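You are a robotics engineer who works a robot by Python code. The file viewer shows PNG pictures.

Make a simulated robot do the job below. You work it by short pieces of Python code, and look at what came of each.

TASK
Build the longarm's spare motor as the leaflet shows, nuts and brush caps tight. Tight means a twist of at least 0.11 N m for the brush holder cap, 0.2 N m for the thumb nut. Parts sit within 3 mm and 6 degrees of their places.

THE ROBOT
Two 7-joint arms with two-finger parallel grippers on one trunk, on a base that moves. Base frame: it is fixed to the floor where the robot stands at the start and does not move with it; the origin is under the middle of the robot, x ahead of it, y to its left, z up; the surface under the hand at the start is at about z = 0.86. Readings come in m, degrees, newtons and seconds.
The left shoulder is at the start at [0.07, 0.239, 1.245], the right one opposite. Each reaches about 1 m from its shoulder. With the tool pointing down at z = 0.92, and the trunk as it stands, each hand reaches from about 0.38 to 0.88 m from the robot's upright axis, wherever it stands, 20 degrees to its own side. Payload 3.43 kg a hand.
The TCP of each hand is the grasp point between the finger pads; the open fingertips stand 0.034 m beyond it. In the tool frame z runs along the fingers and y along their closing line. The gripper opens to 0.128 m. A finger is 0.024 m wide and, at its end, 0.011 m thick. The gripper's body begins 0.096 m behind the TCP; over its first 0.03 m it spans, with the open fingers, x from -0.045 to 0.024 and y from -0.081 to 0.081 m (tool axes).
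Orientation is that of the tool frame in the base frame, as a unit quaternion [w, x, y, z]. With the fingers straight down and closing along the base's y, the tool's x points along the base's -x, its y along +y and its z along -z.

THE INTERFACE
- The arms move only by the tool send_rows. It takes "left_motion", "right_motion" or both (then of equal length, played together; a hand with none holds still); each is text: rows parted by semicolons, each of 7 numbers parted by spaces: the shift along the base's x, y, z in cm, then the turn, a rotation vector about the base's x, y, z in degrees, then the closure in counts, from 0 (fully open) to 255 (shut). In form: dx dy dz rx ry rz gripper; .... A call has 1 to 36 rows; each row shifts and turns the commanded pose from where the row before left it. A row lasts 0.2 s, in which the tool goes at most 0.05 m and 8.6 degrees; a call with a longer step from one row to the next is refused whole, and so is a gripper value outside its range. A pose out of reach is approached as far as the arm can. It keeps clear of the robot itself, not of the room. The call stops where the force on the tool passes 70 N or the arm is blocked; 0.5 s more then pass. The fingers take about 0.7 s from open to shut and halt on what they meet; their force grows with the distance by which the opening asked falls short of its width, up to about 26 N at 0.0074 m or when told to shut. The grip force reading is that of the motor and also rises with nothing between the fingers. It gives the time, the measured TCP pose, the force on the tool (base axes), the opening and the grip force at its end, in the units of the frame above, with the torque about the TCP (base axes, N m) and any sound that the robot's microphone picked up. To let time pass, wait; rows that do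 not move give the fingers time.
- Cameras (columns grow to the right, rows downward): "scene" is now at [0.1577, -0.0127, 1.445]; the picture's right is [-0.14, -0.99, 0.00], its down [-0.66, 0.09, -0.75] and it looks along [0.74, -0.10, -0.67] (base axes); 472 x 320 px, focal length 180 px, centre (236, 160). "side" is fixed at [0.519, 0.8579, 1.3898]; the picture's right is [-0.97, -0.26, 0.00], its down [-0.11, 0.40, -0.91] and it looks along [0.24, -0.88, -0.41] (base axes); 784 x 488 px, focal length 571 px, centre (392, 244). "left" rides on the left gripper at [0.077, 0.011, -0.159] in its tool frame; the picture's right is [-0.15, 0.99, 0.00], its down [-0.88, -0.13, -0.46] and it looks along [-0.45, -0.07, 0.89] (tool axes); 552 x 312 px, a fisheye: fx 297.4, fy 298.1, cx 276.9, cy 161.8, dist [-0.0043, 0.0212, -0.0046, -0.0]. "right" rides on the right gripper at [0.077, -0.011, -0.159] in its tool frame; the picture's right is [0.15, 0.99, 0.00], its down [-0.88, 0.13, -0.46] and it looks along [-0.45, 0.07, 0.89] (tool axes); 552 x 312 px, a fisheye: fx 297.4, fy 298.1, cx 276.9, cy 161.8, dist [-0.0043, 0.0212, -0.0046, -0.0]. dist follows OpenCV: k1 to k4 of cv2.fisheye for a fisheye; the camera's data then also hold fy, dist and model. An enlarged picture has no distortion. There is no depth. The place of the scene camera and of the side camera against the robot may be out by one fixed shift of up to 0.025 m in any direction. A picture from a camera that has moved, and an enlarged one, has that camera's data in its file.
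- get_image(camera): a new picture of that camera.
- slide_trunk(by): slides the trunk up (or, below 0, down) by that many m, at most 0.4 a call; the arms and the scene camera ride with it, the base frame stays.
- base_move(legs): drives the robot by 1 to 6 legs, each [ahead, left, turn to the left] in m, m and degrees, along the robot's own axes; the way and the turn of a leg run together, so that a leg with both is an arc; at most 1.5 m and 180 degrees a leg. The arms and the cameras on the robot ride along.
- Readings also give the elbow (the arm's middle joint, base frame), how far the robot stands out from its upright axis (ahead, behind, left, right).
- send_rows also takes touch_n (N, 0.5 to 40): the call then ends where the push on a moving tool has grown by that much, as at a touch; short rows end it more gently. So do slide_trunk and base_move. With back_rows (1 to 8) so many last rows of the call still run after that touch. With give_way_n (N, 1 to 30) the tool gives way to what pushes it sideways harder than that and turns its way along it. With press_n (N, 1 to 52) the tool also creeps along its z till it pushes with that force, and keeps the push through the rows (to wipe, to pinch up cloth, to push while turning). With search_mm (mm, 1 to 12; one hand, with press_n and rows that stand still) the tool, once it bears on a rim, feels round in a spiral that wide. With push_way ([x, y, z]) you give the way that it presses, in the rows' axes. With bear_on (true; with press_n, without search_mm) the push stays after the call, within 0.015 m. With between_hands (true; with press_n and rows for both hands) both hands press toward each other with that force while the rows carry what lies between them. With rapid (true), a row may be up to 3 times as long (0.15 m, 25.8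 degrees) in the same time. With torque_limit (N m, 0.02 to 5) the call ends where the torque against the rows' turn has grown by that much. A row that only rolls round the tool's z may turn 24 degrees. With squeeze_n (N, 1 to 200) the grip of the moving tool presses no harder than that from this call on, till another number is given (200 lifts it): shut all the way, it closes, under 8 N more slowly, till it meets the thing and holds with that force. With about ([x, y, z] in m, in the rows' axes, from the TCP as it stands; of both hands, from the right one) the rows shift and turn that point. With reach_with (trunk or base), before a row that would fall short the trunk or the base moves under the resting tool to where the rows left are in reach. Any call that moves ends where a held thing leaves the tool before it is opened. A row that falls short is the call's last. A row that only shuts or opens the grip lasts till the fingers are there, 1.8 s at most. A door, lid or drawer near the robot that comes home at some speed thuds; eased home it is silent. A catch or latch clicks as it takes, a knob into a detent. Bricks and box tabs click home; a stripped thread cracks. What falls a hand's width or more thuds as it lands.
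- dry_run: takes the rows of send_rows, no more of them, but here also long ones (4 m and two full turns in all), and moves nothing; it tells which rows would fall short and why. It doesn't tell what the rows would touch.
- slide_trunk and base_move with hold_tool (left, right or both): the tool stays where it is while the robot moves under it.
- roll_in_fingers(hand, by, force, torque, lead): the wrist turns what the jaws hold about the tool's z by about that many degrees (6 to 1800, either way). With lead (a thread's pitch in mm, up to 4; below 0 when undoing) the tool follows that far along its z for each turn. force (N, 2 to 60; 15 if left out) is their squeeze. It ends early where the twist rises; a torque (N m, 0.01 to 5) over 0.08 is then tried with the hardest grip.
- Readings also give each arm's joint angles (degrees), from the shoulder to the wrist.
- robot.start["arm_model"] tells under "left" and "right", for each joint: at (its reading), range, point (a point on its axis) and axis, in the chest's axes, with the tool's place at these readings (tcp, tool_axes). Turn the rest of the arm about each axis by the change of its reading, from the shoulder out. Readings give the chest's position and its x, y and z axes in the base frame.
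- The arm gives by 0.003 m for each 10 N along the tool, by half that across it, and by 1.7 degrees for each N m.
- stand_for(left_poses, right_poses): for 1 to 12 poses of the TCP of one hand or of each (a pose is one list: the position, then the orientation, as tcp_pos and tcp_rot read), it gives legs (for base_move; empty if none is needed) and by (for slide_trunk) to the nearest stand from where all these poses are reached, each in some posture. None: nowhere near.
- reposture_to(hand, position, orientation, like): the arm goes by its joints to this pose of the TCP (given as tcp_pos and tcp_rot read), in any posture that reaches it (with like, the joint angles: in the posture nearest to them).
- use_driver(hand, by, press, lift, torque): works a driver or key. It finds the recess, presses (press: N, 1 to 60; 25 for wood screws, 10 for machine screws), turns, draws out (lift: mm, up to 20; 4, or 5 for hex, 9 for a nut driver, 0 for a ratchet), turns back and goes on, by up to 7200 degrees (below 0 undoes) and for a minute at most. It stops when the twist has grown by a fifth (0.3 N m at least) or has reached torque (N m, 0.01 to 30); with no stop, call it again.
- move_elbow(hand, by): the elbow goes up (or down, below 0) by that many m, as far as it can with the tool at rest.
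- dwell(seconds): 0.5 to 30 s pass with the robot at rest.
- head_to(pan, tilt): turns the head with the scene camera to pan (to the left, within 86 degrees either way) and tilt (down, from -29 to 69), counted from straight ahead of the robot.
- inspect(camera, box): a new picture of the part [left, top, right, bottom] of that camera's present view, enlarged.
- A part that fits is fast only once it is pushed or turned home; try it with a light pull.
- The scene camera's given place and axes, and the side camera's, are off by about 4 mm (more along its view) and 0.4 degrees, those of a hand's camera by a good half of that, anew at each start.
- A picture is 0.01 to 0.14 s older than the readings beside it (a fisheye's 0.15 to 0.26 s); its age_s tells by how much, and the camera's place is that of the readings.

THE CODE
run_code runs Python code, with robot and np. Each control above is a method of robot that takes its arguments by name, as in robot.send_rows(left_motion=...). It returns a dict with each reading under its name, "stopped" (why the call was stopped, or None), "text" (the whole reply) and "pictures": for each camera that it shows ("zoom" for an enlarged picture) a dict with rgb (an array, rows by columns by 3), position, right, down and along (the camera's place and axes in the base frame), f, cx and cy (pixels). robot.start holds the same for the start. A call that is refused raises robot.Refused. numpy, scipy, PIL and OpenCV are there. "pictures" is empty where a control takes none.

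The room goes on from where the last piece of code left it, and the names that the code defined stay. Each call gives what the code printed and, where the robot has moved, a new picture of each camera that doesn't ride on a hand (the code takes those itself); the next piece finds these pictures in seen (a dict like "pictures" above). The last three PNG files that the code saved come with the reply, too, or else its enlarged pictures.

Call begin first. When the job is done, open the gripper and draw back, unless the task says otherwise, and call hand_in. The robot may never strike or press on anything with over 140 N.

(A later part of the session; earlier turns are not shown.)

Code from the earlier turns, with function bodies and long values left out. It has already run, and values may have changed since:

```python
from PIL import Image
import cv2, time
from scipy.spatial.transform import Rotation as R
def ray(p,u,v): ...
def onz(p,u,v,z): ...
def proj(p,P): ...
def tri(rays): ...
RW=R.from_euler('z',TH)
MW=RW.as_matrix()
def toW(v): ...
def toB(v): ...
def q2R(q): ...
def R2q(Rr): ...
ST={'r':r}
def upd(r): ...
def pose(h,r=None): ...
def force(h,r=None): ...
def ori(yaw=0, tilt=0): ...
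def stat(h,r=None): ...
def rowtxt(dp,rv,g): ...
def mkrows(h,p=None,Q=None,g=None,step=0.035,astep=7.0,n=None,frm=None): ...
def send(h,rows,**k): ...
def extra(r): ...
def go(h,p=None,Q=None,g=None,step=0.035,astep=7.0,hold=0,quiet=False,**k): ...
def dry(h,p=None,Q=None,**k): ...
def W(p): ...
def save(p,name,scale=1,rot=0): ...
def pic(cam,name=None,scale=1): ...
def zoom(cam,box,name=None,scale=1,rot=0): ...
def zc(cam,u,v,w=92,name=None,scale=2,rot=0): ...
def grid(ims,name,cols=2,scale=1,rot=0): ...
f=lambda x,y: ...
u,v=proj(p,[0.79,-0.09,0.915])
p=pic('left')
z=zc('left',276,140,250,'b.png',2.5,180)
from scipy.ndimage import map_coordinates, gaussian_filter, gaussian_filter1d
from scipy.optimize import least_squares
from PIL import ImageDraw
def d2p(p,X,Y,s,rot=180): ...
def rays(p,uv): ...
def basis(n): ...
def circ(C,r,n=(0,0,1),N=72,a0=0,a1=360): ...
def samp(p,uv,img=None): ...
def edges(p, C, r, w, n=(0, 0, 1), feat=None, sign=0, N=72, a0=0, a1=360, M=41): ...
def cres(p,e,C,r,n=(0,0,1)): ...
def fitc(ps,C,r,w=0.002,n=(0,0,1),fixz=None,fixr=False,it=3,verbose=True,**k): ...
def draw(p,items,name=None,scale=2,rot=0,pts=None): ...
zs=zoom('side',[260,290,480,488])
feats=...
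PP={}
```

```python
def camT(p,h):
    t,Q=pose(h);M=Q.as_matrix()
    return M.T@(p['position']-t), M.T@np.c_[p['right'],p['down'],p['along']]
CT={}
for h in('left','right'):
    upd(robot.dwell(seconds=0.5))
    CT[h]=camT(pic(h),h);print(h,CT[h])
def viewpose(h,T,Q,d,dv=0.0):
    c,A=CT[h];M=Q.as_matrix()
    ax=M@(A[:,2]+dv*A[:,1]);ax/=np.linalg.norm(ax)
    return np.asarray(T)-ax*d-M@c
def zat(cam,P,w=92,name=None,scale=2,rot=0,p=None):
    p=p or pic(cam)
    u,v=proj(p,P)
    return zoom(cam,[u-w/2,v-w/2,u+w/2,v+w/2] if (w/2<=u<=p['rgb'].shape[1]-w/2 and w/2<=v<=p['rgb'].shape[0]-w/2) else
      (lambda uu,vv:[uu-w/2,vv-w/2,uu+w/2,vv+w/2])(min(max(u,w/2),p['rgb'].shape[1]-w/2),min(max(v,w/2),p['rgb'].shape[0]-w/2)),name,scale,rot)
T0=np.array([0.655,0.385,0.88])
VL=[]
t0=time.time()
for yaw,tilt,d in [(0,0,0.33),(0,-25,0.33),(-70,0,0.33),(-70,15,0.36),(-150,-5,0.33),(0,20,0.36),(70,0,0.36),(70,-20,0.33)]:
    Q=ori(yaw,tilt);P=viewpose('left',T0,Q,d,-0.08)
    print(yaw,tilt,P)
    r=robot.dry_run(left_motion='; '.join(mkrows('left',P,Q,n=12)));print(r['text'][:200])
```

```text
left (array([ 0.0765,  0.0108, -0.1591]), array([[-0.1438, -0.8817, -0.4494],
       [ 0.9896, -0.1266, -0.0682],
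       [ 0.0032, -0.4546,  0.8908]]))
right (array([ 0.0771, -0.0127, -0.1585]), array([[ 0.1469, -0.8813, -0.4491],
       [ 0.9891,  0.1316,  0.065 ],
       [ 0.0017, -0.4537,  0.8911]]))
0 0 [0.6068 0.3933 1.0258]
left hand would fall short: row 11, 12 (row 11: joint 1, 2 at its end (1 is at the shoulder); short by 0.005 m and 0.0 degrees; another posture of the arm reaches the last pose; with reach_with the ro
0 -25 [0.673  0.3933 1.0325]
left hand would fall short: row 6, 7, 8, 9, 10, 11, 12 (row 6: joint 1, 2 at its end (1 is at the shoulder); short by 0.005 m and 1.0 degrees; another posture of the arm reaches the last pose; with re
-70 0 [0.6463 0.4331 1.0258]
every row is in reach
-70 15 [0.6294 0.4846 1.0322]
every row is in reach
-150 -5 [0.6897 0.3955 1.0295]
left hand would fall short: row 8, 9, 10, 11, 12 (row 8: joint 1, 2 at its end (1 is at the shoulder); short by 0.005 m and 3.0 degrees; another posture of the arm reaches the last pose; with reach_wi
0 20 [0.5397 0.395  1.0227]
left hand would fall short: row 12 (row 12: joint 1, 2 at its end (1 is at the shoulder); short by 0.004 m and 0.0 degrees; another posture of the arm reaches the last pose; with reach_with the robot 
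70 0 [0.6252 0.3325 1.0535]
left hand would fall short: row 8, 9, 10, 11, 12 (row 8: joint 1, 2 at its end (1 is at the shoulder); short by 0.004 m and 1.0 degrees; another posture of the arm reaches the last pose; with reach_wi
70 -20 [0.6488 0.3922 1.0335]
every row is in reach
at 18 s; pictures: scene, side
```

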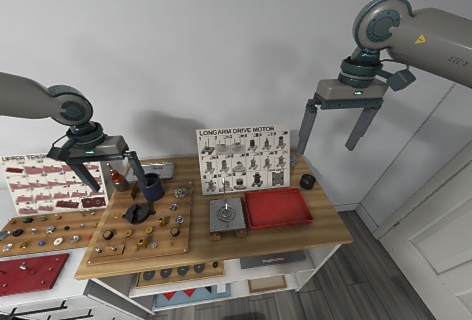

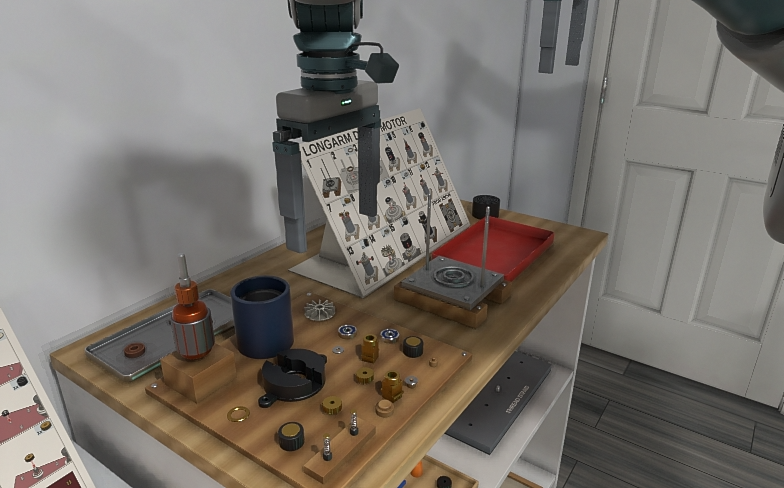

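```python
AM=robot.start['arm_model']
def chest(r=None):
    r=r or ST['r']
    return toW(r['chest position']), MW.T@np.array(r['chest axes']).T
def rodr(a,t):
    K=np.array([[0,-a[2],a[1]],[a[2],0,-a[0]],[-a[1],a[0],0]]);return np.eye(3)+np.sin(t)*K+(1-np.cos(t))*K@K
AMn={h:dict(at=np.array(m['at']),pt=np.array(m['point']),ax=np.array(m['axis'])/np.linalg.norm(m['axis'],axis=1)[:,None],tcp=np.array(m['tcp']),T=R.from_matrix(np.array(m['tool_axes']).T).as_matrix(),lo=np.array(m['range'])[:,0],hi=np.array(m['range'])[:,1]) for h,m in AM.items()}
def fk(h,q,ch=None,full=False):
    m=AMn[h];c,A=ch or chest();M=A.copy();t=c.copy();pts=[];axs=[]
    for i in range(7):
        pts.append(M@m['pt'][i]+t);axs.append(M@m['ax'][i])
        Rr=rodr(m['ax'][i],np.radians(q[i]-m['at'][i]))
        t=t+M@(m['pt'][i]-Rr@m['pt'][i]);M=M@Rr
    if full: return M@m['tcp']+t,M@m['T'],np.array(pts),np.array(axs)
    return M@m['tcp']+t,M@m['T']
def ik(h,P,Q,q0,ch=None,center=0.0,it=60):
    m=AMn[h];q=np.array(q0,float);Qm=Q.as_matrix();ch=ch or chest()
    mid=(m['lo']+m['hi'])/2;half=(m['hi']-m['lo'])/2
    for k in range(it):
        p,M,pts,axs=fk(h,q,ch,True)
        e=np.r_[P-p,0.3*R.from_matrix(Qm@M.T).as_rotvec()]
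        J=np.r_[np.cross(axs,p-pts).T,0.3*axs.T]
        Jp=J.T@np.linalg.inv(J@J.T+1e-4*np.eye(6))
        dq=Jp@e
        if center and k<it-10: dq+=(np.eye(7)-np.linalg.pinv(J)@J)@(-center*((q-mid)/half)**3)
        s=np.max(abs(dq));dq*=min(1,0.3/max(s,1e-9))
        q=np.clip(q+np.degrees(dq),m['lo'],m['hi'])
        if not center and np.linalg.norm(e)<1e-5: break
    return q,np.linalg.norm(e)
def margin(h,q): m=AMn[h];return np.minimum(q-m['lo'],m['hi']-q)
def iks(h,P,Q,n=25,ch=None,show=5,seed=0):
    m=AMn[h];rng=np.random.default_rng(seed);out=[]
    for i in range(n):
        q,e=ik(h,np.asarray(P,float),Q,rng.uniform(m['lo'],m['hi']),ch,center=0.5,it=90)
        if e<1e-3 and not any(np.max(abs(q-o))<10 for o in out): out.append(q)
    out.sort(key=lambda q:-margin(h,q).min())
    for q in out[:show]:
        pts=fk(h,q,ch,True)[2];print('  ',q.round(0),'margin',margin(h,q).min().round(0),'elbow',pts[3].round(2))
    return out
for h in('left','right'):
    p,M=fk(h,ST['r'][h+'_joint angles']);print(p,pose(h)[0],M[:,2])
print(chest())
for P,Q in [([0.632,0.171,1.0],ori(0)),([0.65,0.45,0.91],ori(0)),([0.8,0.6,1.05],ori(0))]:
    print(P);iks('left',P,Q)
```

```text
[0.6355 0.4698 1.1428] [0.6396 0.471  1.1393] [ 0.0029  0.0018 -1.    ]
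[ 0.5765 -0.1194  1.283 ] [ 0.5811 -0.118   1.2792] [ 0.0012  0.0033 -1.    ]
(array([0.0762, 0.1952, 1.3456]), array([[ 1.    , -0.0026,  0.0038],
       [ 0.0026,  1.    , -0.0003],
       [-0.0039,  0.0004,  1.    ]]))
[0.632, 0.171, 1.0]
   [  87.   12. -103.   95.  -94.   76.  -96.] margin 35.0 elbow [0.57 0.49 1.32]
   [ 80.  13. -93.  95.  79. -86.  83.] margin 29.0 elbow [0.56 0.5  1.27]
[0.65, 0.45, 0.91]
   [  74.   44.  -98.  100. -105.   73. -121.] margin 42.0 elbow [0.46 0.71 1.25]
   [ 63.  44. -82. 100.  69. -82.  56.] margin 33.0 elbow [0.44 0.71 1.2 ]
[0.8, 0.6, 1.05]
   [ 79.  42. -77.  65.  80. -91.  22.] margin 24.0 elbow [0.48 0.7  1.29]
   [  87.   42.  -94.   65.  -90.   83. -157.] margin 15.0 elbow [0.48 0.7  1.32]
   [ 79. -14.  79.  65. -77. -93. -50.] margin 9.0 elbow [0.56 0.36 1.27]
at 18 s; pictures: none, as the robot has not moved
```

```python
go('left',[0.56,0.50,1.22],ori(0,0))
def repo(h,P,Q,like):
    r=upd(robot.reposture_to(hand=h,position=[float(x) for x in toB(P)],orientation=R2q(RW*Q),like=[float(x) for x in like]))
    extra(r);stat(h);print(r[h+'_joint angles'],toW(r[h+'_elbow']));return r
q,e=ik('left',np.array([0.60,0.48,1.17]),ori(0),[63,44,-82,100,69,-82,56],center=0.5);print(q,e)
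repo('left',[0.60,0.48,1.17],ori(0),q);
```

```text
>> left joints allow a turn about the tool's z of: [230.0, -130.0]
left p=[0.5597 0.4988 1.2206] z=[ 0.002 -0.002 -1.   ] y=[-0.001  1.    -0.002] F=[-0.  -0.2 -0.3] T=[-0.02 -0.02 -0.02] gap=0.1284 gf=0.0 stop=None
[ 96.3279  54.0385 -88.4639 116.3204  96.3369 -94.2766  62.4346] 4.376687379031211e-16
left p=[0.5995 0.4818 1.1693] z=[ 0.    -0.002 -1.   ] y=[-0.001  1.    -0.002] F=[-0.1 -0.5 -0.5] T=[-0.   -0.02 -0.04] gap=0.1284 gf=0.2 stop=None
[94.9, 54.3, -85.7, 117.0, 96.3, -95.7, 63.0] [0.4148 0.7662 1.3696]
at 26 s; pictures: scene, side
```

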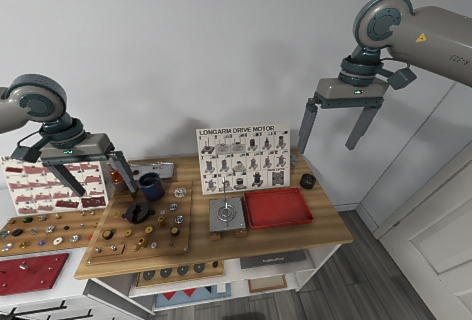

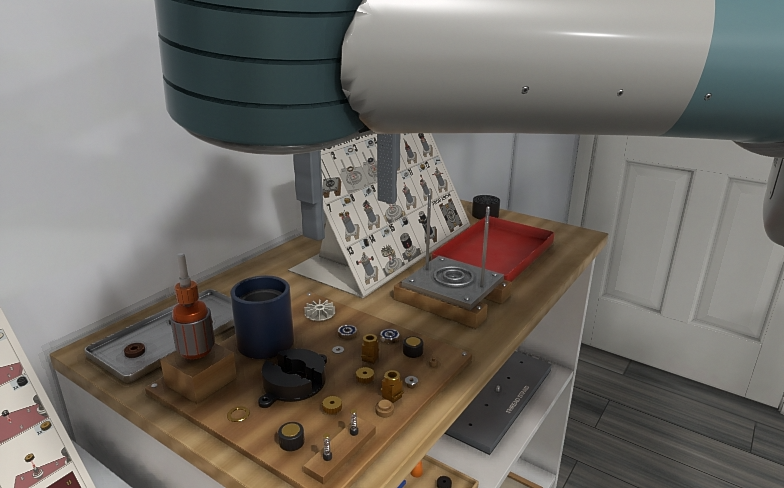

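```python
F0={k:PP[k]+np.array([0,0,0.009]) for k in PP}
VL=[]
t0=time.time()
for yaw,tilt,d in [(0,0,0.335),(0,-25,0.33),(-70,0,0.335),(-70,15,0.365),(-150,-5,0.335),(0,20,0.365),(70,0,0.345),(70,-20,0.34)]:
    Q=ori(yaw,tilt);P=viewpose('left',T0,Q,d,-0.08)
    r=go('left',P,Q,hold=2)
    if r['stopped']: break
    p=pic('left');v={'p':p,'pose':pose('left'),'q':r['left_joint angles']}
    for k in('b1','b2','w1','n1','capR'):
        v[k]=zat('left',F0[k],92,p=p)
    VL.append(v)
print(time.time()-t0)
grid([draw(v[k],[F0[k]],scale=0.5) for v in VL for k in('b1','b2','w1','n1','capR')],'a.png',cols=5)
```

```text
>> left joints allow a turn about the tool's z of: [240.0, -100.0]
left p=[0.6053 0.3927 1.0308] z=[-0.004  0.001 -1.   ] y=[0.001 1.    0.001] F=[ 0.6 -0.1 -0.3] T=[-0.02 -0.02  0.02] gap=0.1284 gf=0.0 stop=None
  >> left joints allow a turn about the tool's z of: [220.0, -130.0]
left p=[0.6742 0.3918 1.0306] z=[-0.421  0.003 -0.907] y=[-0.001  1.     0.003] F=[ 0.9  0.3 -0. ] T=[-0.02 -0.01  0.01] gap=0.1284 gf=0.0 stop=None
  >> left joints allow a turn about the tool's z of: [160.0, -180.0]
left p=[0.6442 0.4352 1.0318] z=[-0.003 -0.001 -1.   ] y=[ 0.941  0.339 -0.003] F=[0.3 0.1 0.2] T=[-0.    0.03  0.  ] gap=0.1284 gf=0.0 stop=None
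  >> left joints allow a turn about the tool's z of: [150.0, -190.0]
left p=[0.6279 0.4883 1.0377] z=[ 0.091 -0.246 -0.965] y=[0.94  0.342 0.001] F=[ 0.4 -0.2  0.1] T=[ 0.01  0.03 -0.01] gap=0.1284 gf=0.1 stop=None
  >> left joints allow a turn about the tool's z of: [80.0, -260.0]
left p=[0.692  0.3964 1.0322] z=[ 0.071  0.046 -0.996] y=[ 0.5   -0.866 -0.005] F=[ 0.3 -0.2 -0.2] T=[0. 0. 0.] gap=0.1284 gf=0.1 stop=None
  >> left joints allow a turn about the tool's z of: [290.0, -100.0]
left p=[0.5349 0.3949 1.0265] z=[ 0.34   0.005 -0.941] y=[-0.005  1.     0.003] F=[-0.2  0.1 -0.1] T=[ 0.02 -0.02  0.01] gap=0.1284 gf=0.0 stop=None
  >> left joints allow a turn about the tool's z of: [310.0, -30.0]
left p=[0.6273 0.3373 1.0394] z=[-0.003  0.003 -1.   ] y=[-0.94   0.341  0.004] F=[ 0.4 -0.   0.2] T=[ 0.03 -0.01  0.01] gap=0.1284 gf=0.1 stop=None
  >> left joints allow a turn about the tool's z of: [290.0, -50.0]
left p=[0.651  0.3933 1.0449] z=[-0.115 -0.323 -0.939] y=[-0.938  0.346 -0.004] F=[0.2 0.2 0.2] T=[-0.    0.06 -0.01] gap=0.1284 gf=0.0 stop=None
66.55292868614197
at 46 s; pictures: scene, side
```

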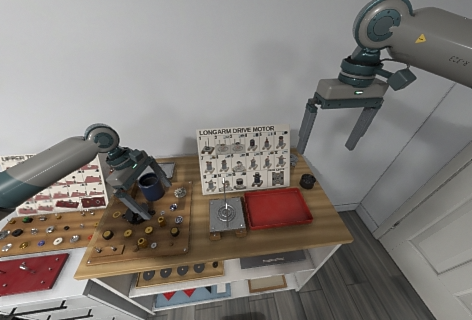

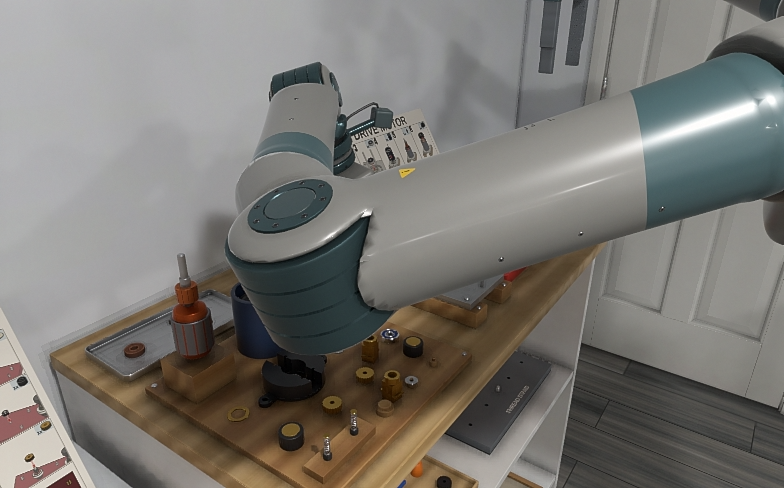

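View /workdir/runs/start0/a.png

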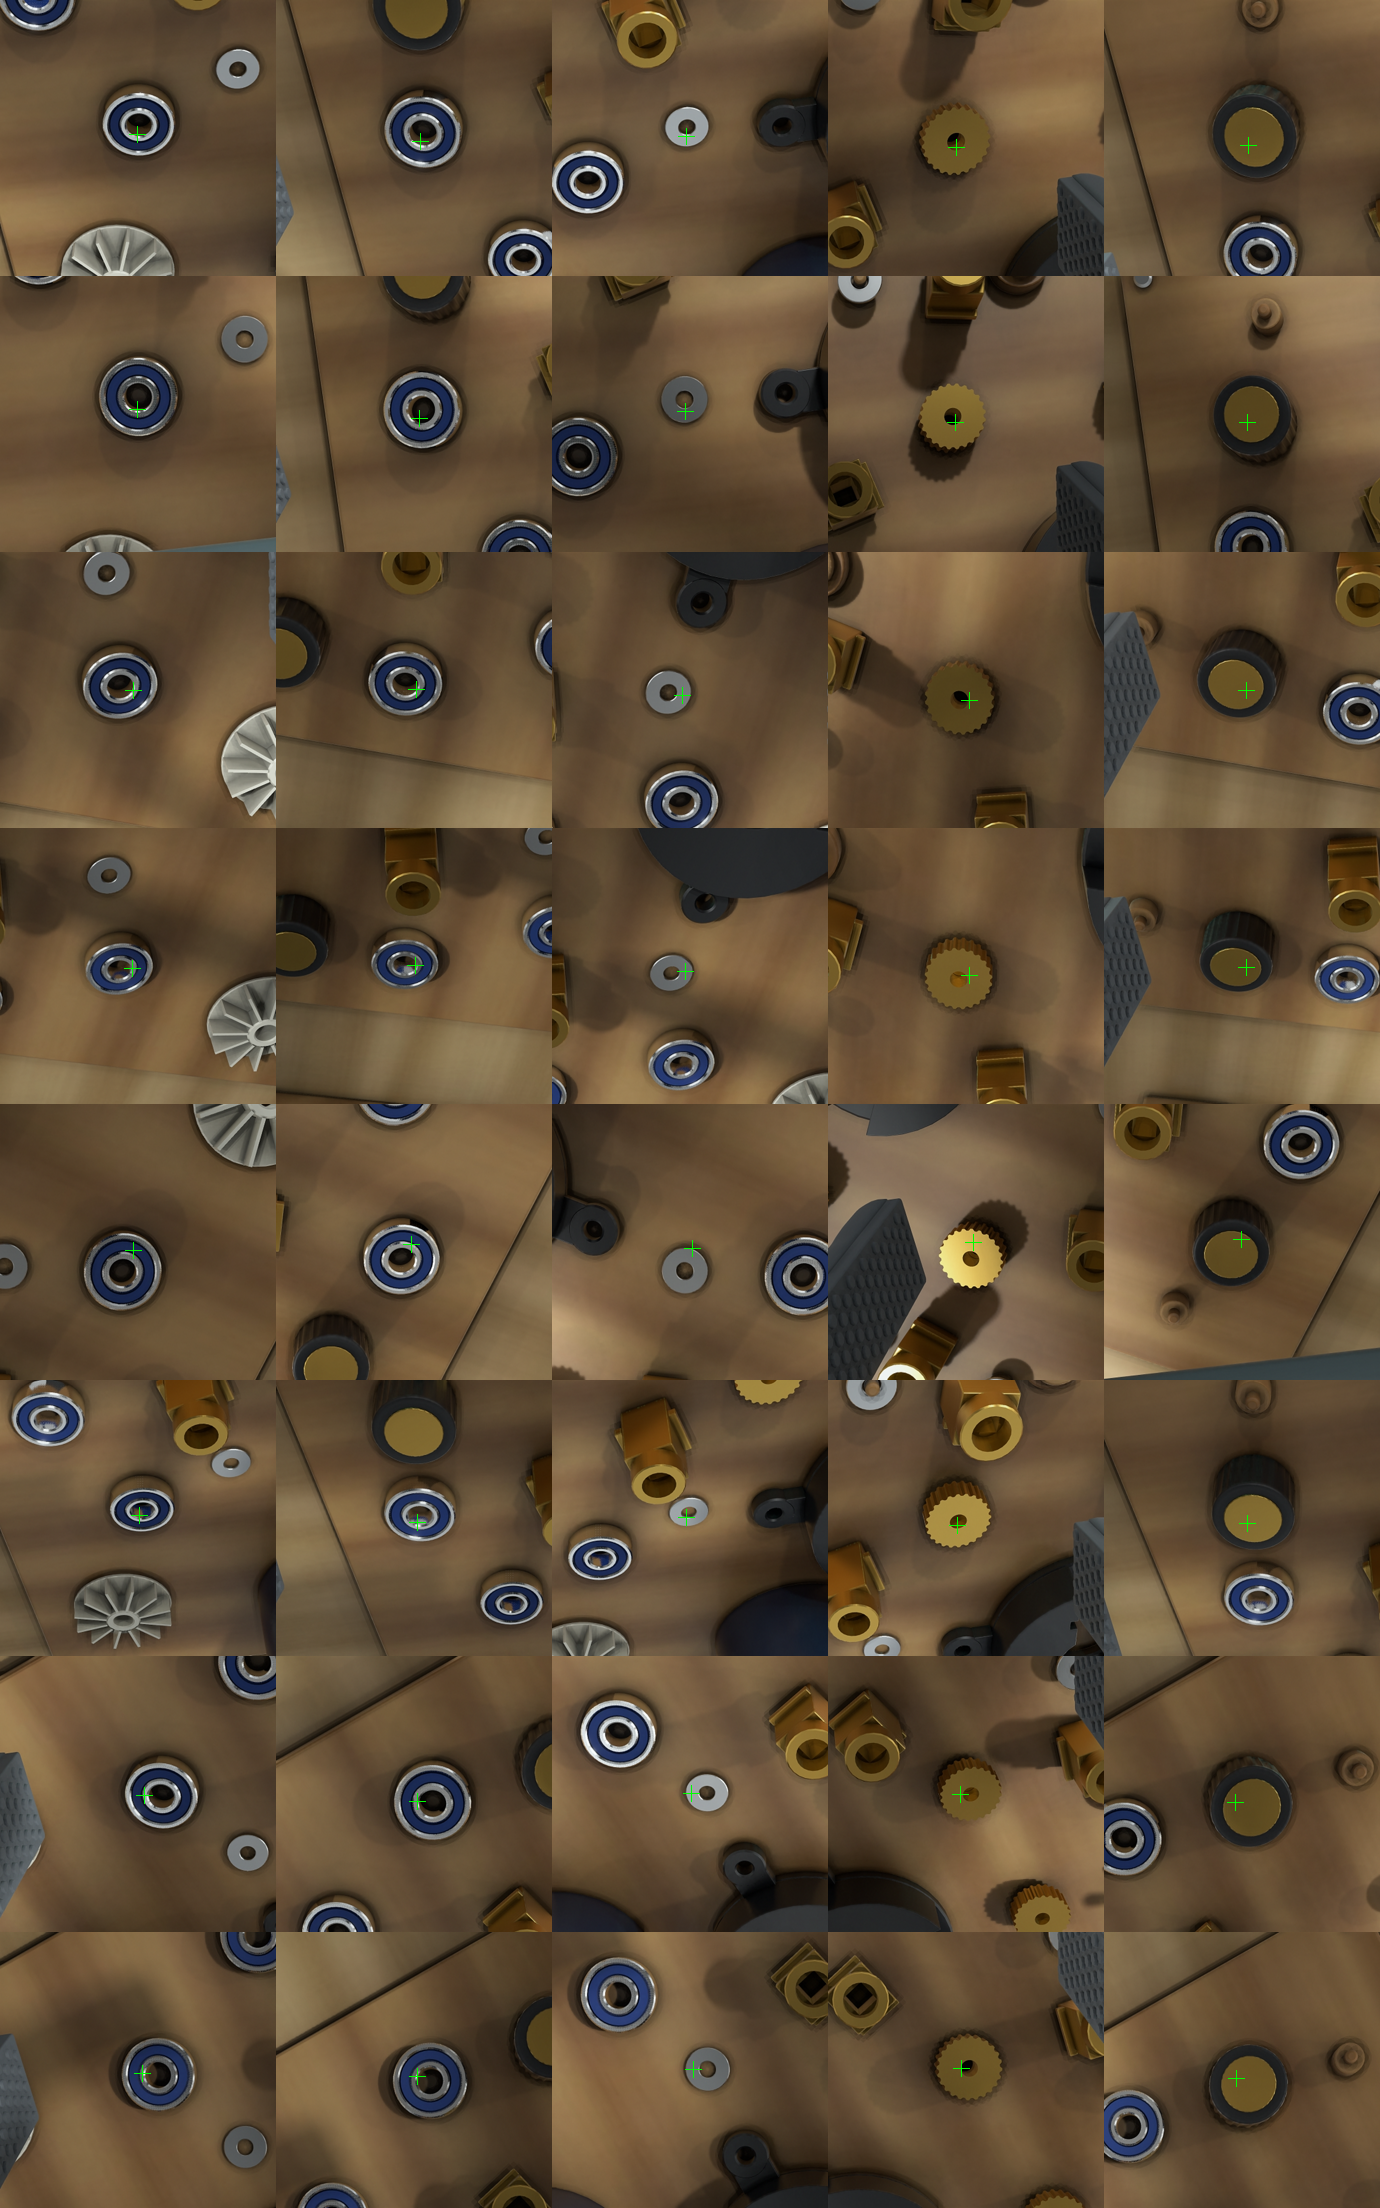

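```python
from scipy import ndimage as ndi
f_blue=lambda im:(im[...,2]-im[...,0])/(im.sum(-1)+30)*100
f_yel=lambda im:(im[...,0]+im[...,1]-2*im[...,2])/(im.sum(-1)+30)*100
def blobc(p,mask,P,minA=800):
    m=ndi.binary_fill_holes(ndi.binary_opening(mask,iterations=2));lab,n=ndi.label(m);u,v=proj(p,P);best=None
    for i in range(1,n+1):
        yy,xx=np.nonzero(lab==i)
        if len(xx)<minA or len(xx)>40000: continue
        c=np.array([xx.mean()+.5,yy.mean()+.5]);d=np.hypot(*(c-[u,v]))
        if best is None or d<best[0]: best=(d,c,len(xx))
    return best[1],best[2]
RAD={'b1':0.0112,'b2':0.0112,'w1':0.0078,'capR':0.009}
def detect(p,k,P):
    im=gaussian_filter(p['rgb'].astype(float),(1,1,0))
    if k[0]=='b': c,A=blobc(p,f_blue(im)>10,P); feat,sg=f_blue,-1
    elif k[0]=='w': c,A=blobc(p,(f_yel(im)<8)&(im.mean(-1)>55),P); feat,sg=f_yel,1
    else:
        m=ndi.binary_fill_holes(ndi.binary_closing((f_yel(im)<14),iterations=2))&(f_yel(im)>30)
        c,A=blobc(p,f_yel(im)>np.percentile(f_yel(im),2)+38,P); feat,sg=f_yel,-1
    C=onz(p,*c,P[2]);dist=np.linalg.norm(C-p['position']);d=(C-p['position'])/dist
    cosa=d@p['along'];r=np.sqrt(A/np.pi/abs(d[2])*cosa**3)*dist/p['f']
    return fitc(p,C,r,0.0012,feat=feat,sign=sg,verbose=True)
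OBL=[]
for i,v in enumerate(VL):
    for k in('b1','b2','w1'):
        try:
            print(i,k,end=' ');C,r,es=detect(v[k],k,F0[k]);OBL.append((i,k,v[k],es[0],C,r))
        except Exception as ex: print('fail',ex)
```

```text
0 b1 circle [0.7086 0.3715 0.8782] dia 24.94 mad 0.056 n 76
0 b2 circle [0.6455 0.3417 0.8793] dia 24.82 mad 0.07 n 74
0 w1 circle [0.6925 0.4151 0.8713] dia 18.1 mad 0.049 n 76
1 b1 circle [0.7082 0.371  0.8782] dia 24.72 mad 0.021 n 76
1 b2 circle [0.6456 0.341  0.8793] dia 24.63 mad 0.042 n 76
1 w1 circle [0.6919 0.4143 0.8713] dia 17.96 mad 0.058 n 76
2 b1 circle [0.707  0.3709 0.8782] dia 25.13 mad 0.075 n 74
2 b2 circle [0.644  0.3414 0.8793] dia 24.92 mad 0.051 n 76
2 w1 circle [0.6907 0.4143 0.8713] dia 18.07 mad 0.046 n 76
3 b1 circle [0.7072 0.3686 0.8782] dia 25.06 mad 0.077 n 76
3 b2 circle [0.644  0.3396 0.8793] dia 24.82 mad 0.065 n 76
3 w1 circle [0.6908 0.4123 0.8713] dia 18.23 mad 0.049 n 76
4 b1 circle [0.7038 0.3704 0.8782] dia 24.8 mad 0.039 n 76
4 b2 circle [0.6414 0.3405 0.8793] dia 24.97 mad 0.074 n 76
4 w1 circle [0.6875 0.4139 0.8713] dia 18.05 mad 0.041 n 76
5 b1 circle [0.7093 0.3718 0.8782] dia 24.84 mad 0.08 n 76
5 b2 circle [0.6454 0.3417 0.8793] dia 24.9 mad 0.068 n 74
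5 w1 circle [0.6932 0.4156 0.8713] dia 18.22 mad 0.069 n 76
6 b1 circle [0.7069 0.3737 0.8782] dia 25.06 mad 0.058 n 75
6 b2 circle [0.6438 0.3431 0.8793] dia 24.83 mad 0.029 n 76
6 w1 circle [0.6907 0.4174 0.8713] dia 18.23 mad 0.036 n 76
7 b1 circle [0.7077 0.3737 0.8782] dia 24.84 mad 0.04 n 76
7 b2 circle [0.6451 0.3436 0.8793] dia 24.7 mad 0.022 n 76
7 w1 circle [0.6914 0.417  0.8713] dia 17.99 mad 0.047 n 76
at 46 s; pictures: none, as the robot has not moved
```

```python
def corr(p,x,dt=np.zeros(3)):
    A=np.c_[p['right'],p['down'],p['along']]
    U,_,Vt=np.linalg.svd(A);A=U@Vt
    q=dict(p);q['position']=p['position']+A@x[:3]*1e-3+dt
    A=A@R.from_rotvec(np.radians(x[3:6])).as_matrix()
    q['right'],q['down'],q['along']=A.T
    return q
def bundle(OB,nv,sig=0.4):
    ks=sorted({o[1] for o in OB})
    C0={k:np.mean([o[4] for o in OB if o[1]==k],0) for k in ks};r0={k:np.mean([o[5] for o in OB if o[1]==k]) for k in ks}
    def fn(x):
        res=[]
        for i,k,p,e,_,_ in OB:
            j=ks.index(k);y=x[6+4*j:10+4*j]*1e-3
            dt=x[6+4*len(ks)+3*i:][:3]*1e-3
            rr=cres(corr(p,x[:6],dt),e[::2],C0[k]+y[:3],r0[k]+y[3])*1e3
            res.append(np.clip(rr,-3,3)/0.2)
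        res.append(x[6+4*len(ks):]/sig);res.append(x[:3]/2.5);res.append(x[3:6]/0.3)
        return np.concatenate(res)
    s=least_squares(fn,np.zeros(6+4*len(ks)+3*nv))
    cov=np.linalg.inv(s.jac.T@s.jac)
    print('mount',s.x[:6],'sd',np.sqrt(np.diag(cov))[:6],'rms',s.fun.std())
    out={}
    for j,k in enumerate(ks):
        y=s.x[6+4*j:10+4*j]*1e-3;out[k]=(C0[k]+y[:3],r0[k]+y[3]);print(k,out[k][0].round(5),out[k][1]*2e3,np.sqrt(np.diag(cov))[6+4*j:10+4*j])
    print(s.x[6+4*len(ks):].reshape(-1,3).round(2))
    return s.x[:6],out
XL,FL=bundle(OBL,len(VL))
for v in VL:
    t,Q=v['pose'];M=Q.as_matrix();p=v['p']
    print((M.T@(p['position']-t))*1e3, (fk('left',v['q'])[0]-t)*1e3)
```

```text
mount [-0.0116 -2.3918  2.9532 -0.0161  0.0006 -0.1728] sd [0.5219 0.4341 2.1823 0.0499 0.0907 0.1526] rms 0.6255649669755627
b1 [0.7058 0.372  0.8782] 24.668802689099955 [0.3681 0.2391 0.601  0.0784]
b2 [0.6437 0.342  0.8781] 24.690926530799423 [0.2099 0.3257 0.5986 0.0783]
w1 [0.6895 0.415  0.8716] 17.884802763763865 [0.2914 0.2634 0.6023 0.0573]
[[-0.34 -0.02  0.55]
 [ 0.08  0.71  0.38]
 [-0.09 -1.31 -0.05]
 [ 0.01  0.19 -0.41]
 [ 0.46  0.41 -0.03]
 [ 0.01 -0.37 -0.17]
 [ 0.6   0.35 -0.81]
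 [-0.74  0.03  0.54]]
[  76.4204   11.7514 -158.3591] [-2.859   0.2564 -0.2584]
[  76.688     9.9281 -159.5066] [-3.7879 -0.4401  1.1909]
[  77.8341   11.7264 -160.3341] [-2.8454 -0.2028  0.37  ]
[  76.6232   12.3084 -158.9215] [-2.1475 -0.7766 -0.4815]
[  75.6402   12.2602 -160.5302] [-3.736  -0.2491  5.4514]
[  76.6922   11.4959 -161.2886] [-2.679   0.4172  1.3376]
[  76.9208   10.6753 -160.6928] [-2.1852 -0.2285  2.6879]
[  76.8444   11.5225 -158.296 ] [-3.581  -0.068   2.2856]
at 46 s; pictures: none, as the robot has not moved
```

```python
CAL={'left':XL.copy(),'right':np.zeros(6)}
go('left',[0.68,0.372,0.98],ori(0,0),hold=3)
print(robot.get_image(camera='left').keys())
rec=[]
def meas(tag):
    p=pic('left');z=corr(zat('left',FL['b1'][0],92,p=p),CAL['left'])
    C,_,_=fitc(z,FL['b1'][0],FL['b1'][1],0.002,feat=f_blue,sign=-1,verbose=False)
    u=proj(z,C)
    t,Q=pose('left')
    print(tag,'tcp',(t*1e3).round(2),'cam',(p['position']*1e3).round(2),'al',p['along'],'feat',((C-FL['b1'][0])*1e3).round(2),'true cam~',((p['position']-(C-FL['b1'][0]))*1e3).round(2)[:2])
meas('0')
for i in range(3):
    upd(robot.dwell(seconds=1));meas('dwell')
for d in([1,0,0],[1,0,0],[1,0,0],[-1,0,0],[0,1,0],[0,1,0],[0,-1,0],[0,-1,0],[0,0,-10],[0,0,10]):
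    send('left',[rowtxt(np.array(d)*1e-3,[0,0,0],0)]+[rowtxt([0,0,0],[0,0,0],0)]*2);meas(str(d))
```

```text
>> left joints allow a turn about the tool's z of: [230.0, -120.0]
left p=[0.6793 0.3718 0.9786] z=[-0.004 -0.001 -1.   ] y=[-0.001  1.    -0.001] F=[-0.2 -0.1 -0.1] T=[-0.    0.03 -0.01] gap=0.1284 gf=0.1 stop=None
dict_keys(['stopped', 'text', 'taken', 'pictures'])
0 tcp [679.32 371.76 978.6 ] cam [ 602.52  381.9  1139.4 ] al [ 0.4479 -0.0668 -0.8916] feat [-0.1  -0.24  0.  ] true cam~ [602.62 382.14]
dwell tcp [679.26 371.63 978.5 ] cam [ 602.49  381.68 1139.3 ] al [ 0.4476 -0.0667 -0.8917] feat [-0.17 -0.37  0.  ] true cam~ [602.66 382.06]
dwell tcp [679.35 371.67 978.5 ] cam [ 602.59  381.72 1139.3 ] al [ 0.4476 -0.0667 -0.8917] feat [-0.12 -0.35  0.  ] true cam~ [602.7  382.07]
dwell tcp [679.26 371.63 978.5 ] cam [ 602.59  381.72 1139.3 ] al [ 0.4476 -0.0667 -0.8917] feat [-0.11 -0.36  0.  ] true cam~ [602.7  382.08]
[1, 0, 0] tcp [679.26 371.63 978.5 ] cam [ 602.59  381.72 1139.3 ] al [ 0.4476 -0.0667 -0.8917] feat [-0.11 -0.38  0.  ] true cam~ [602.7 382.1]
[1, 0, 0] tcp [680.34 371.6  979.6 ] cam [ 604.29  382.87 1140.5 ] al [ 0.4476 -0.0666 -0.8918] feat [0.85 0.37 0.  ] true cam~ [603.44 382.5 ]
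[1, 0, 0] tcp [681.26 372.57 977.4 ] cam [ 604.24  383.6  1138.9 ] al [ 0.4476 -0.0664 -0.8917] feat [-0.79  0.75  0.  ] true cam~ [605.03 382.85]
[-1, 0, 0] tcp [680.75 371.33 978.6 ] cam [ 604.9   382.67 1138.4 ] al [ 0.4489 -0.0668 -0.891 ] feat [0.93 0.06 0.  ] true cam~ [603.97 382.6 ]
[0, 1, 0] tcp [680.14 373.02 978.4 ] cam [ 603.4   383.29 1137.7 ] al [ 0.4481 -0.0676 -0.8914] feat [-0.53 -0.24  0.  ] true cam~ [603.93 383.53]
[0, 1, 0] tcp [681.26 373.74 978.7 ] cam [ 604.18  383.47 1138.9 ] al [ 0.4486 -0.0679 -0.8911] feat [ 0.32 -1.06  0.  ] true cam~ [603.86 384.53]
[0, -1, 0] tcp [680.19 372.29 979.6 ] cam [ 604.17  384.1  1139.  ] al [ 0.447  -0.0659 -0.8921] feat [-0.48  0.9   0.  ] true cam~ [604.64 383.2 ]
[0, -1, 0] tcp [681.36 372.29 977.6 ] cam [ 604.81  382.63 1137.3 ] al [ 0.4477 -0.0665 -0.8916] feat [-0.06 -0.2   0.  ] true cam~ [604.87 382.84]
[0, 0, -10] tcp [680.   372.22 969.9 ] cam [ 604.35  382.14 1128.4 ] al [ 0.4477 -0.068  -0.8916] feat [-0.68 -0.71  0.  ] true cam~ [605.03 382.85]
[0, 0, 10] tcp [680.16 371.21 980.6 ] cam [ 604.23  382.74 1139.4 ] al [ 0.4495 -0.0671 -0.8908] feat [ 1.19 -0.15  0.  ] true cam~ [603.05 382.9 ]
at 59 s; pictures: scene, side, 143_zoom.png, 146_zoom.png, 149_zoom.png
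```

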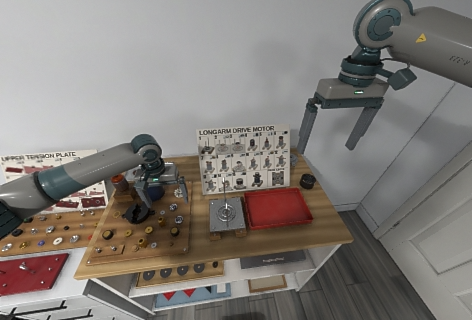

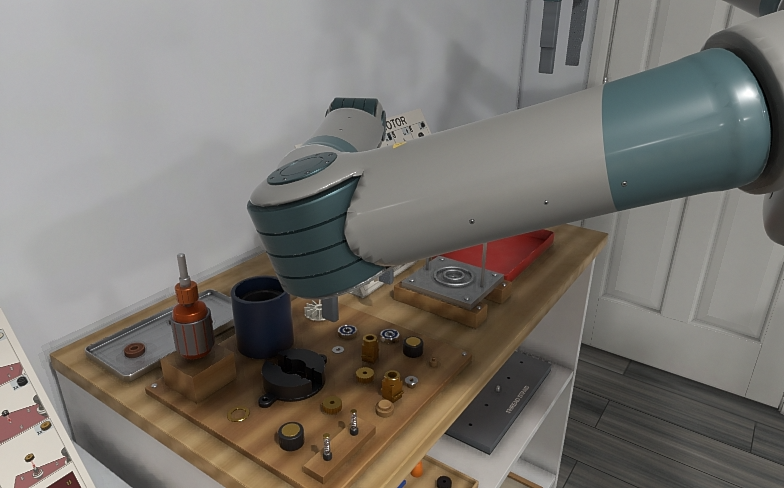

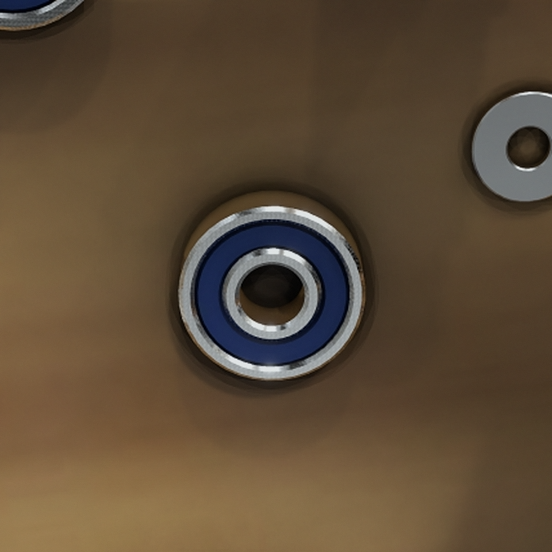

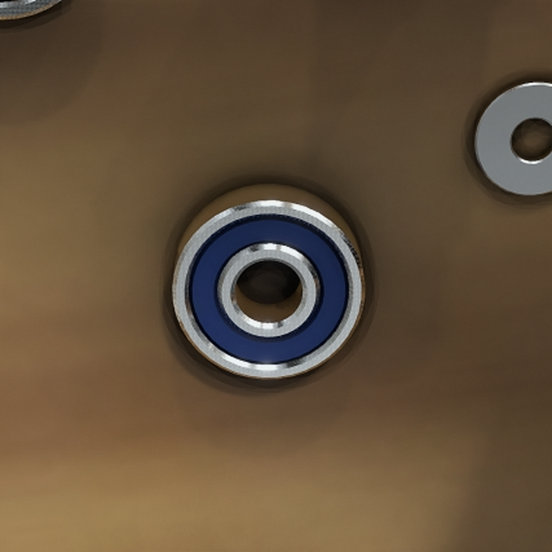

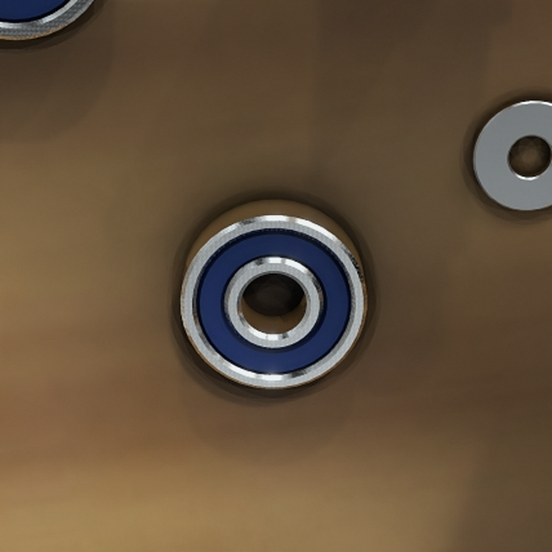

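```python
pref=pic('left')
def withpose(z,p):
    q=dict(z)
    for k in('position','right','down','along'): q[k]=p[k]
    return q
cmd=np.zeros(3)
def meas2(tag):
    z=corr(withpose(zat('left',FL['b1'][0],92,p=pref),pref),CAL['left'])
    C,_,_=fitc(z,FL['b1'][0],FL['b1'][1],0.003,feat=f_blue,sign=-1,verbose=False,fixr=True,fixz=False,N=180,it=4)
    print(tag,'cmd',cmd,'true move',(-(C-FL['b1'][0])*1e3).round(2),'tcp',(pose('left')[0]*1e3).round(1))
meas2('0')
for d in([0.5,0,0],[0.5,0,0],[0.5,0,0],[0.5,0,0],[-0.5,0,0],[-0.5,0,0],[-1,0,0],[0,0.5,0],[0,0.5,0],[0,0.5,0],[0,-0.5,0],[0,-1,0],[0,0,-1],[0,0,1]):
    cmd+=d
    send('left',[rowtxt(np.array(d)*1e-3,[0,0,0],0)]+[rowtxt([0,0,0],[0,0,0],0)]*3);meas2(str(d))
for d in([20,0,0],[-20,0,0],[0,20,0],[0,0,20]):
    send('left',[rowtxt(np.array(d)*1e-3,[0,0,0],0)]+[rowtxt([0,0,0],[0,0,0],0)]*3)
    send('left',[rowtxt(-np.array(d)*1e-3,[0,0,0],0)]+[rowtxt([0,0,0],[0,0,0],0)]*3);meas2('and back '+str(d))
Image.new('RGB',(8,8)).save('a.png')
```

```text
0 cmd [0. 0. 0.] true move [-0.35  0.06 -2.07] tcp [680.2 371.2 980.6]
[0.5, 0, 0] cmd [0.5 0.  0. ] true move [ 0.86  0.21 -1.89] tcp [681.9 371.3 978.7]
[0.5, 0, 0] cmd [1. 0. 0.] true move [ 0.79 -0.2  -1.48] tcp [681.9 371.3 978.8]
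[0.5, 0, 0] cmd [1.5 0.  0. ] true move [ 1.05  0.36 -1.41] tcp [682.2 371.8 978.9]
[0.5, 0, 0] cmd [2. 0. 0.] true move [ 2.12 -0.12 -1.  ] tcp [682.4 372.4 980.1]
[-0.5, 0, 0] cmd [1.5 0.  0. ] true move [ 1.54  0.5  -2.23] tcp [680.8 372.1 979. ]
[-0.5, 0, 0] cmd [1. 0. 0.] true move [ 1.53 -0.02 -1.6 ] tcp [681.  371.8 979.2]
[-1, 0, 0] cmd [0. 0. 0.] true move [ 0.73 -0.34 -1.79] tcp [681.2 370.5 980.2]
[0, 0.5, 0] cmd [0.  0.5 0. ] true move [ 0.12  0.22 -2.39] tcp [680.5 370.7 980. ]
[0, 0.5, 0] cmd [0. 1. 0.] true move [ 0.29  0.29 -2.09] tcp [680.5 370.7 980.1]
[0, 0.5, 0] cmd [0.  1.5 0. ] true move [ 0.55  0.84 -1.99] tcp [680.8 371.2 980.3]
[0, -0.5, 0] cmd [0. 1. 0.] true move [ 0.58  0.87 -2.04] tcp [681.  372.7 980.2]
[0, -1, 0] cmd [0. 0. 0.] true move [-0.49 -0.39 -1.73] tcp [681.  371.9 980.1]
[0, 0, -1] cmd [ 0.  0. -1.] true move [-0.18 -0.36 -3.54] tcp [681.1 370.5 977. ]
[0, 0, 1] cmd [0. 0. 0.] true move [ 0.17  0.02 -2.65] tcp [679.1 371.7 978.6]
and back [20, 0, 0] cmd [0. 0. 0.] true move [ 0.93 -0.16 -1.88] tcp [682.6 371.3 978.7]
and back [-20, 0, 0] cmd [0. 0. 0.] true move [ 0.03  0.38 -2.39] tcp [679.7 372.1 978.7]
and back [0, 20, 0] cmd [0. 0. 0.] true move [ 0.85 -0.57 -2.1 ] tcp [681.5 370.7 978.5]
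and back [0, 0, 20] cmd [0. 0. 0.] true move [ 0.99 -0.56 -1.95] tcp [682.  370.6 978.2]
at 79 s; pictures: scene, side, a.png
```

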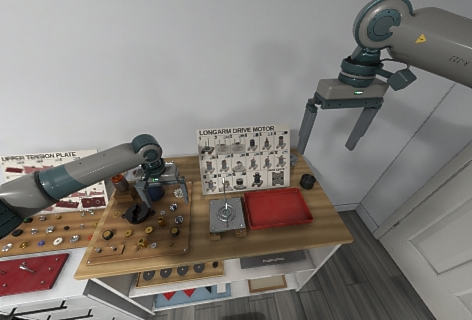

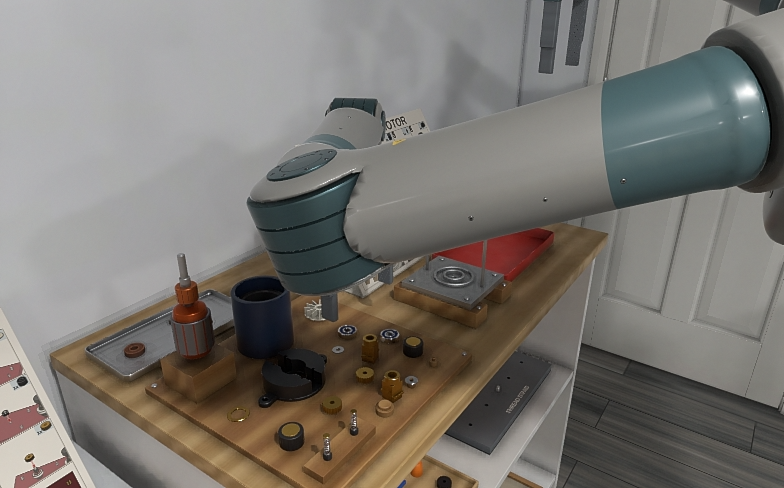

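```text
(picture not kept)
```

```python
EST={h:pose(h) for h in('left','right')}
def resync(h=None):
    for k in([h] if h else('left','right')): EST[k]=pose(k)
def go(h,p=None,Q=None,g=None,step=0.035,astep=7.0,hold=2,quiet=False,gain=0.3,**k):
    p0,Q0=EST[h]
    if np.linalg.norm(pose(h)[0]-p0)>0.006: print('  (resync)');resync(h);p0,Q0=EST[h]
    p=p0 if p is None else np.asarray(p,float);Q=Q0 if Q is None else Q
    rows=mkrows(h,p,Q,g,step,astep,frm=(p0,Q0))
    rows+= [rowtxt([0,0,0],[0,0,0],int(rows[-1].split()[-1]))]*hold
    while rows:
        r=send(h,rows[:36],**k); rows=rows[36:]
        if not quiet or r['stopped']: extra(r)
        if r['stopped']: break
    pm,Qm=pose(h)
    if r['stopped'] or np.linalg.norm(pm-p)>0.005 or any(x in k for x in('press_n','give_way_n')): resync(h)
    else: EST[h]=(p+gain*(pm-p),R.from_rotvec(gain*(Qm*Q.inv()).as_rotvec())*Q)
    if not quiet or r['stopped'] or np.linalg.norm(pm-p)>0.003: stat(h);print('     err',((pm-p)*1e3).round(1),(Qm*Q.inv()).as_rotvec(degrees=True).round(2))
    return r
def rel(h,d=(0,0,0),rv=None,**k):
    p,Q=EST[h];k.setdefault('gain',0.0)
    return go(h,p+np.array(d)*1e-3,Q if rv is None else R.from_rotvec(rv,degrees=True)*Q,**k)
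def cnt(gap): return int(round(np.clip(255*(1-gap/0.128),0,255)))
def grip(h,gap=None,n=2,quiet=False,**k):
    g=255 if gap is None else cnt(gap)
    r=send(h,[rowtxt([0,0,0],[0,0,0],g)]*n,**k)
    if not quiet or r['stopped']: extra(r);stat(h)
    return r
CN={'left':(np.array([0.0767,0.0113,-0.1594]),CT['left'][1]),'right':(np.array([0.0767,-0.0113,-0.1594]),CT['right'][1])}
def intool(p,h):
    q=dict(p);q['position']=CN[h][0].copy();q['right'],q['down'],q['along']=CN[h][1].T;return corr(q,CAL[h])
print(np.mean([v['pose'][1].as_matrix().T@np.c_[v['p']['right'],v['p']['down'],v['p']['along']] for v in VL],0))
ims=[];FP=[]
for gap in(0.04,0.02,0.0):
    r=grip('left',gap,n=3)
    p=pic('left');pt=intool(p,'left');u,v=proj(pt,[0,0,0.03])
    z=intool(zoom('left',[u-46,v-46,u+46,v+46]),'left');g=r['left_finger_gap']
    FP.append((g,z))
    ims.append(draw(z,[np.array([sx*0.012,sy*g/2,0.034]) for sx in(-1,1) for sy in(-1,1)],scale=1.3))
grid(ims,'a.png',cols=3)
```

```text
[[-0.1467 -0.8805 -0.4508]
 [ 0.9892 -0.1303 -0.0675]
 [ 0.0007 -0.4558  0.8901]]
  >> left joints allow a turn about the tool's z of: [230.0, -120.0]
left p=[0.6824 0.3706 0.9783] z=[-0.006 -0.001 -1.   ] y=[ 0.001  1.    -0.001] F=[ 0.2 -0.  -0.1] T=[0.04 0.04 0.02] gap=0.0401 gf=0.2 stop=None
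  >> left joints allow a turn about the tool's z of: [230.0, -120.0]
left p=[0.6816 0.3727 0.9794] z=[-0.006  0.001 -1.   ] y=[0.001 1.    0.001] F=[-0.4 -0.1 -0.1] T=[-0.    0.01  0.01] gap=0.0198 gf=0.0 stop=None
  >> left joints allow a turn about the tool's z of: [230.0, -120.0]
left p=[0.6815 0.3722 0.9795] z=[ 0.004  0.001 -1.   ] y=[-0.001  1.     0.001] F=[ 0.1 -0.2  0.1] T=[-0.01  0.01 -0.02] gap=0.0 gf=20.0 stop=None
at 83 s; pictures: scene, side
```

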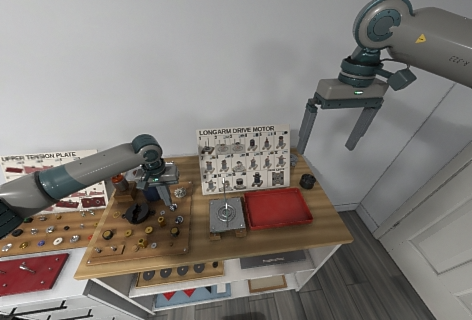

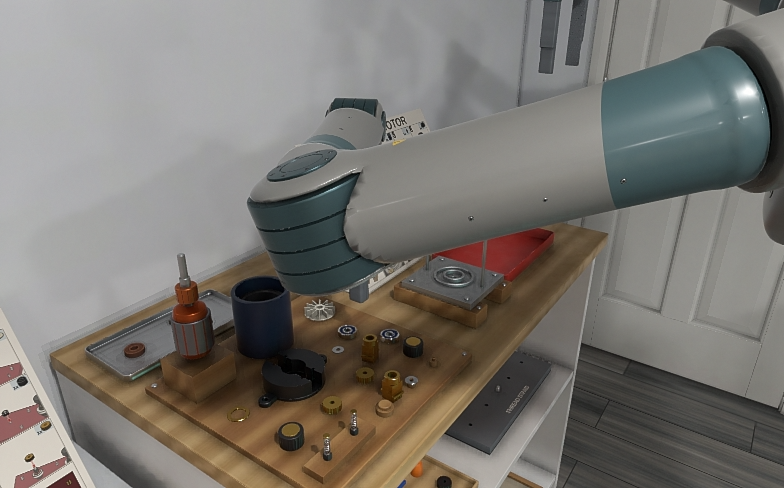

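```python
CN['left']=(CN['left'][0],R.from_matrix(np.mean([v['pose'][1].as_matrix().T@np.c_[v['p']['right'],v['p']['down'],v['p']['along']] for v in VL],0)).as_matrix())
FP=[(g,intool(z,'left')) for g,z in FP]
for (g,z),n in zip(FP,'abc'):
    draw(z,[np.array([sx*0.012,sy*g/2,0.034]) for sx in(-1,1) for sy in(-1,1)],n+'.png',scale=2)
```

```text
at 83 s; pictures: a.png, b.png, c.png
```

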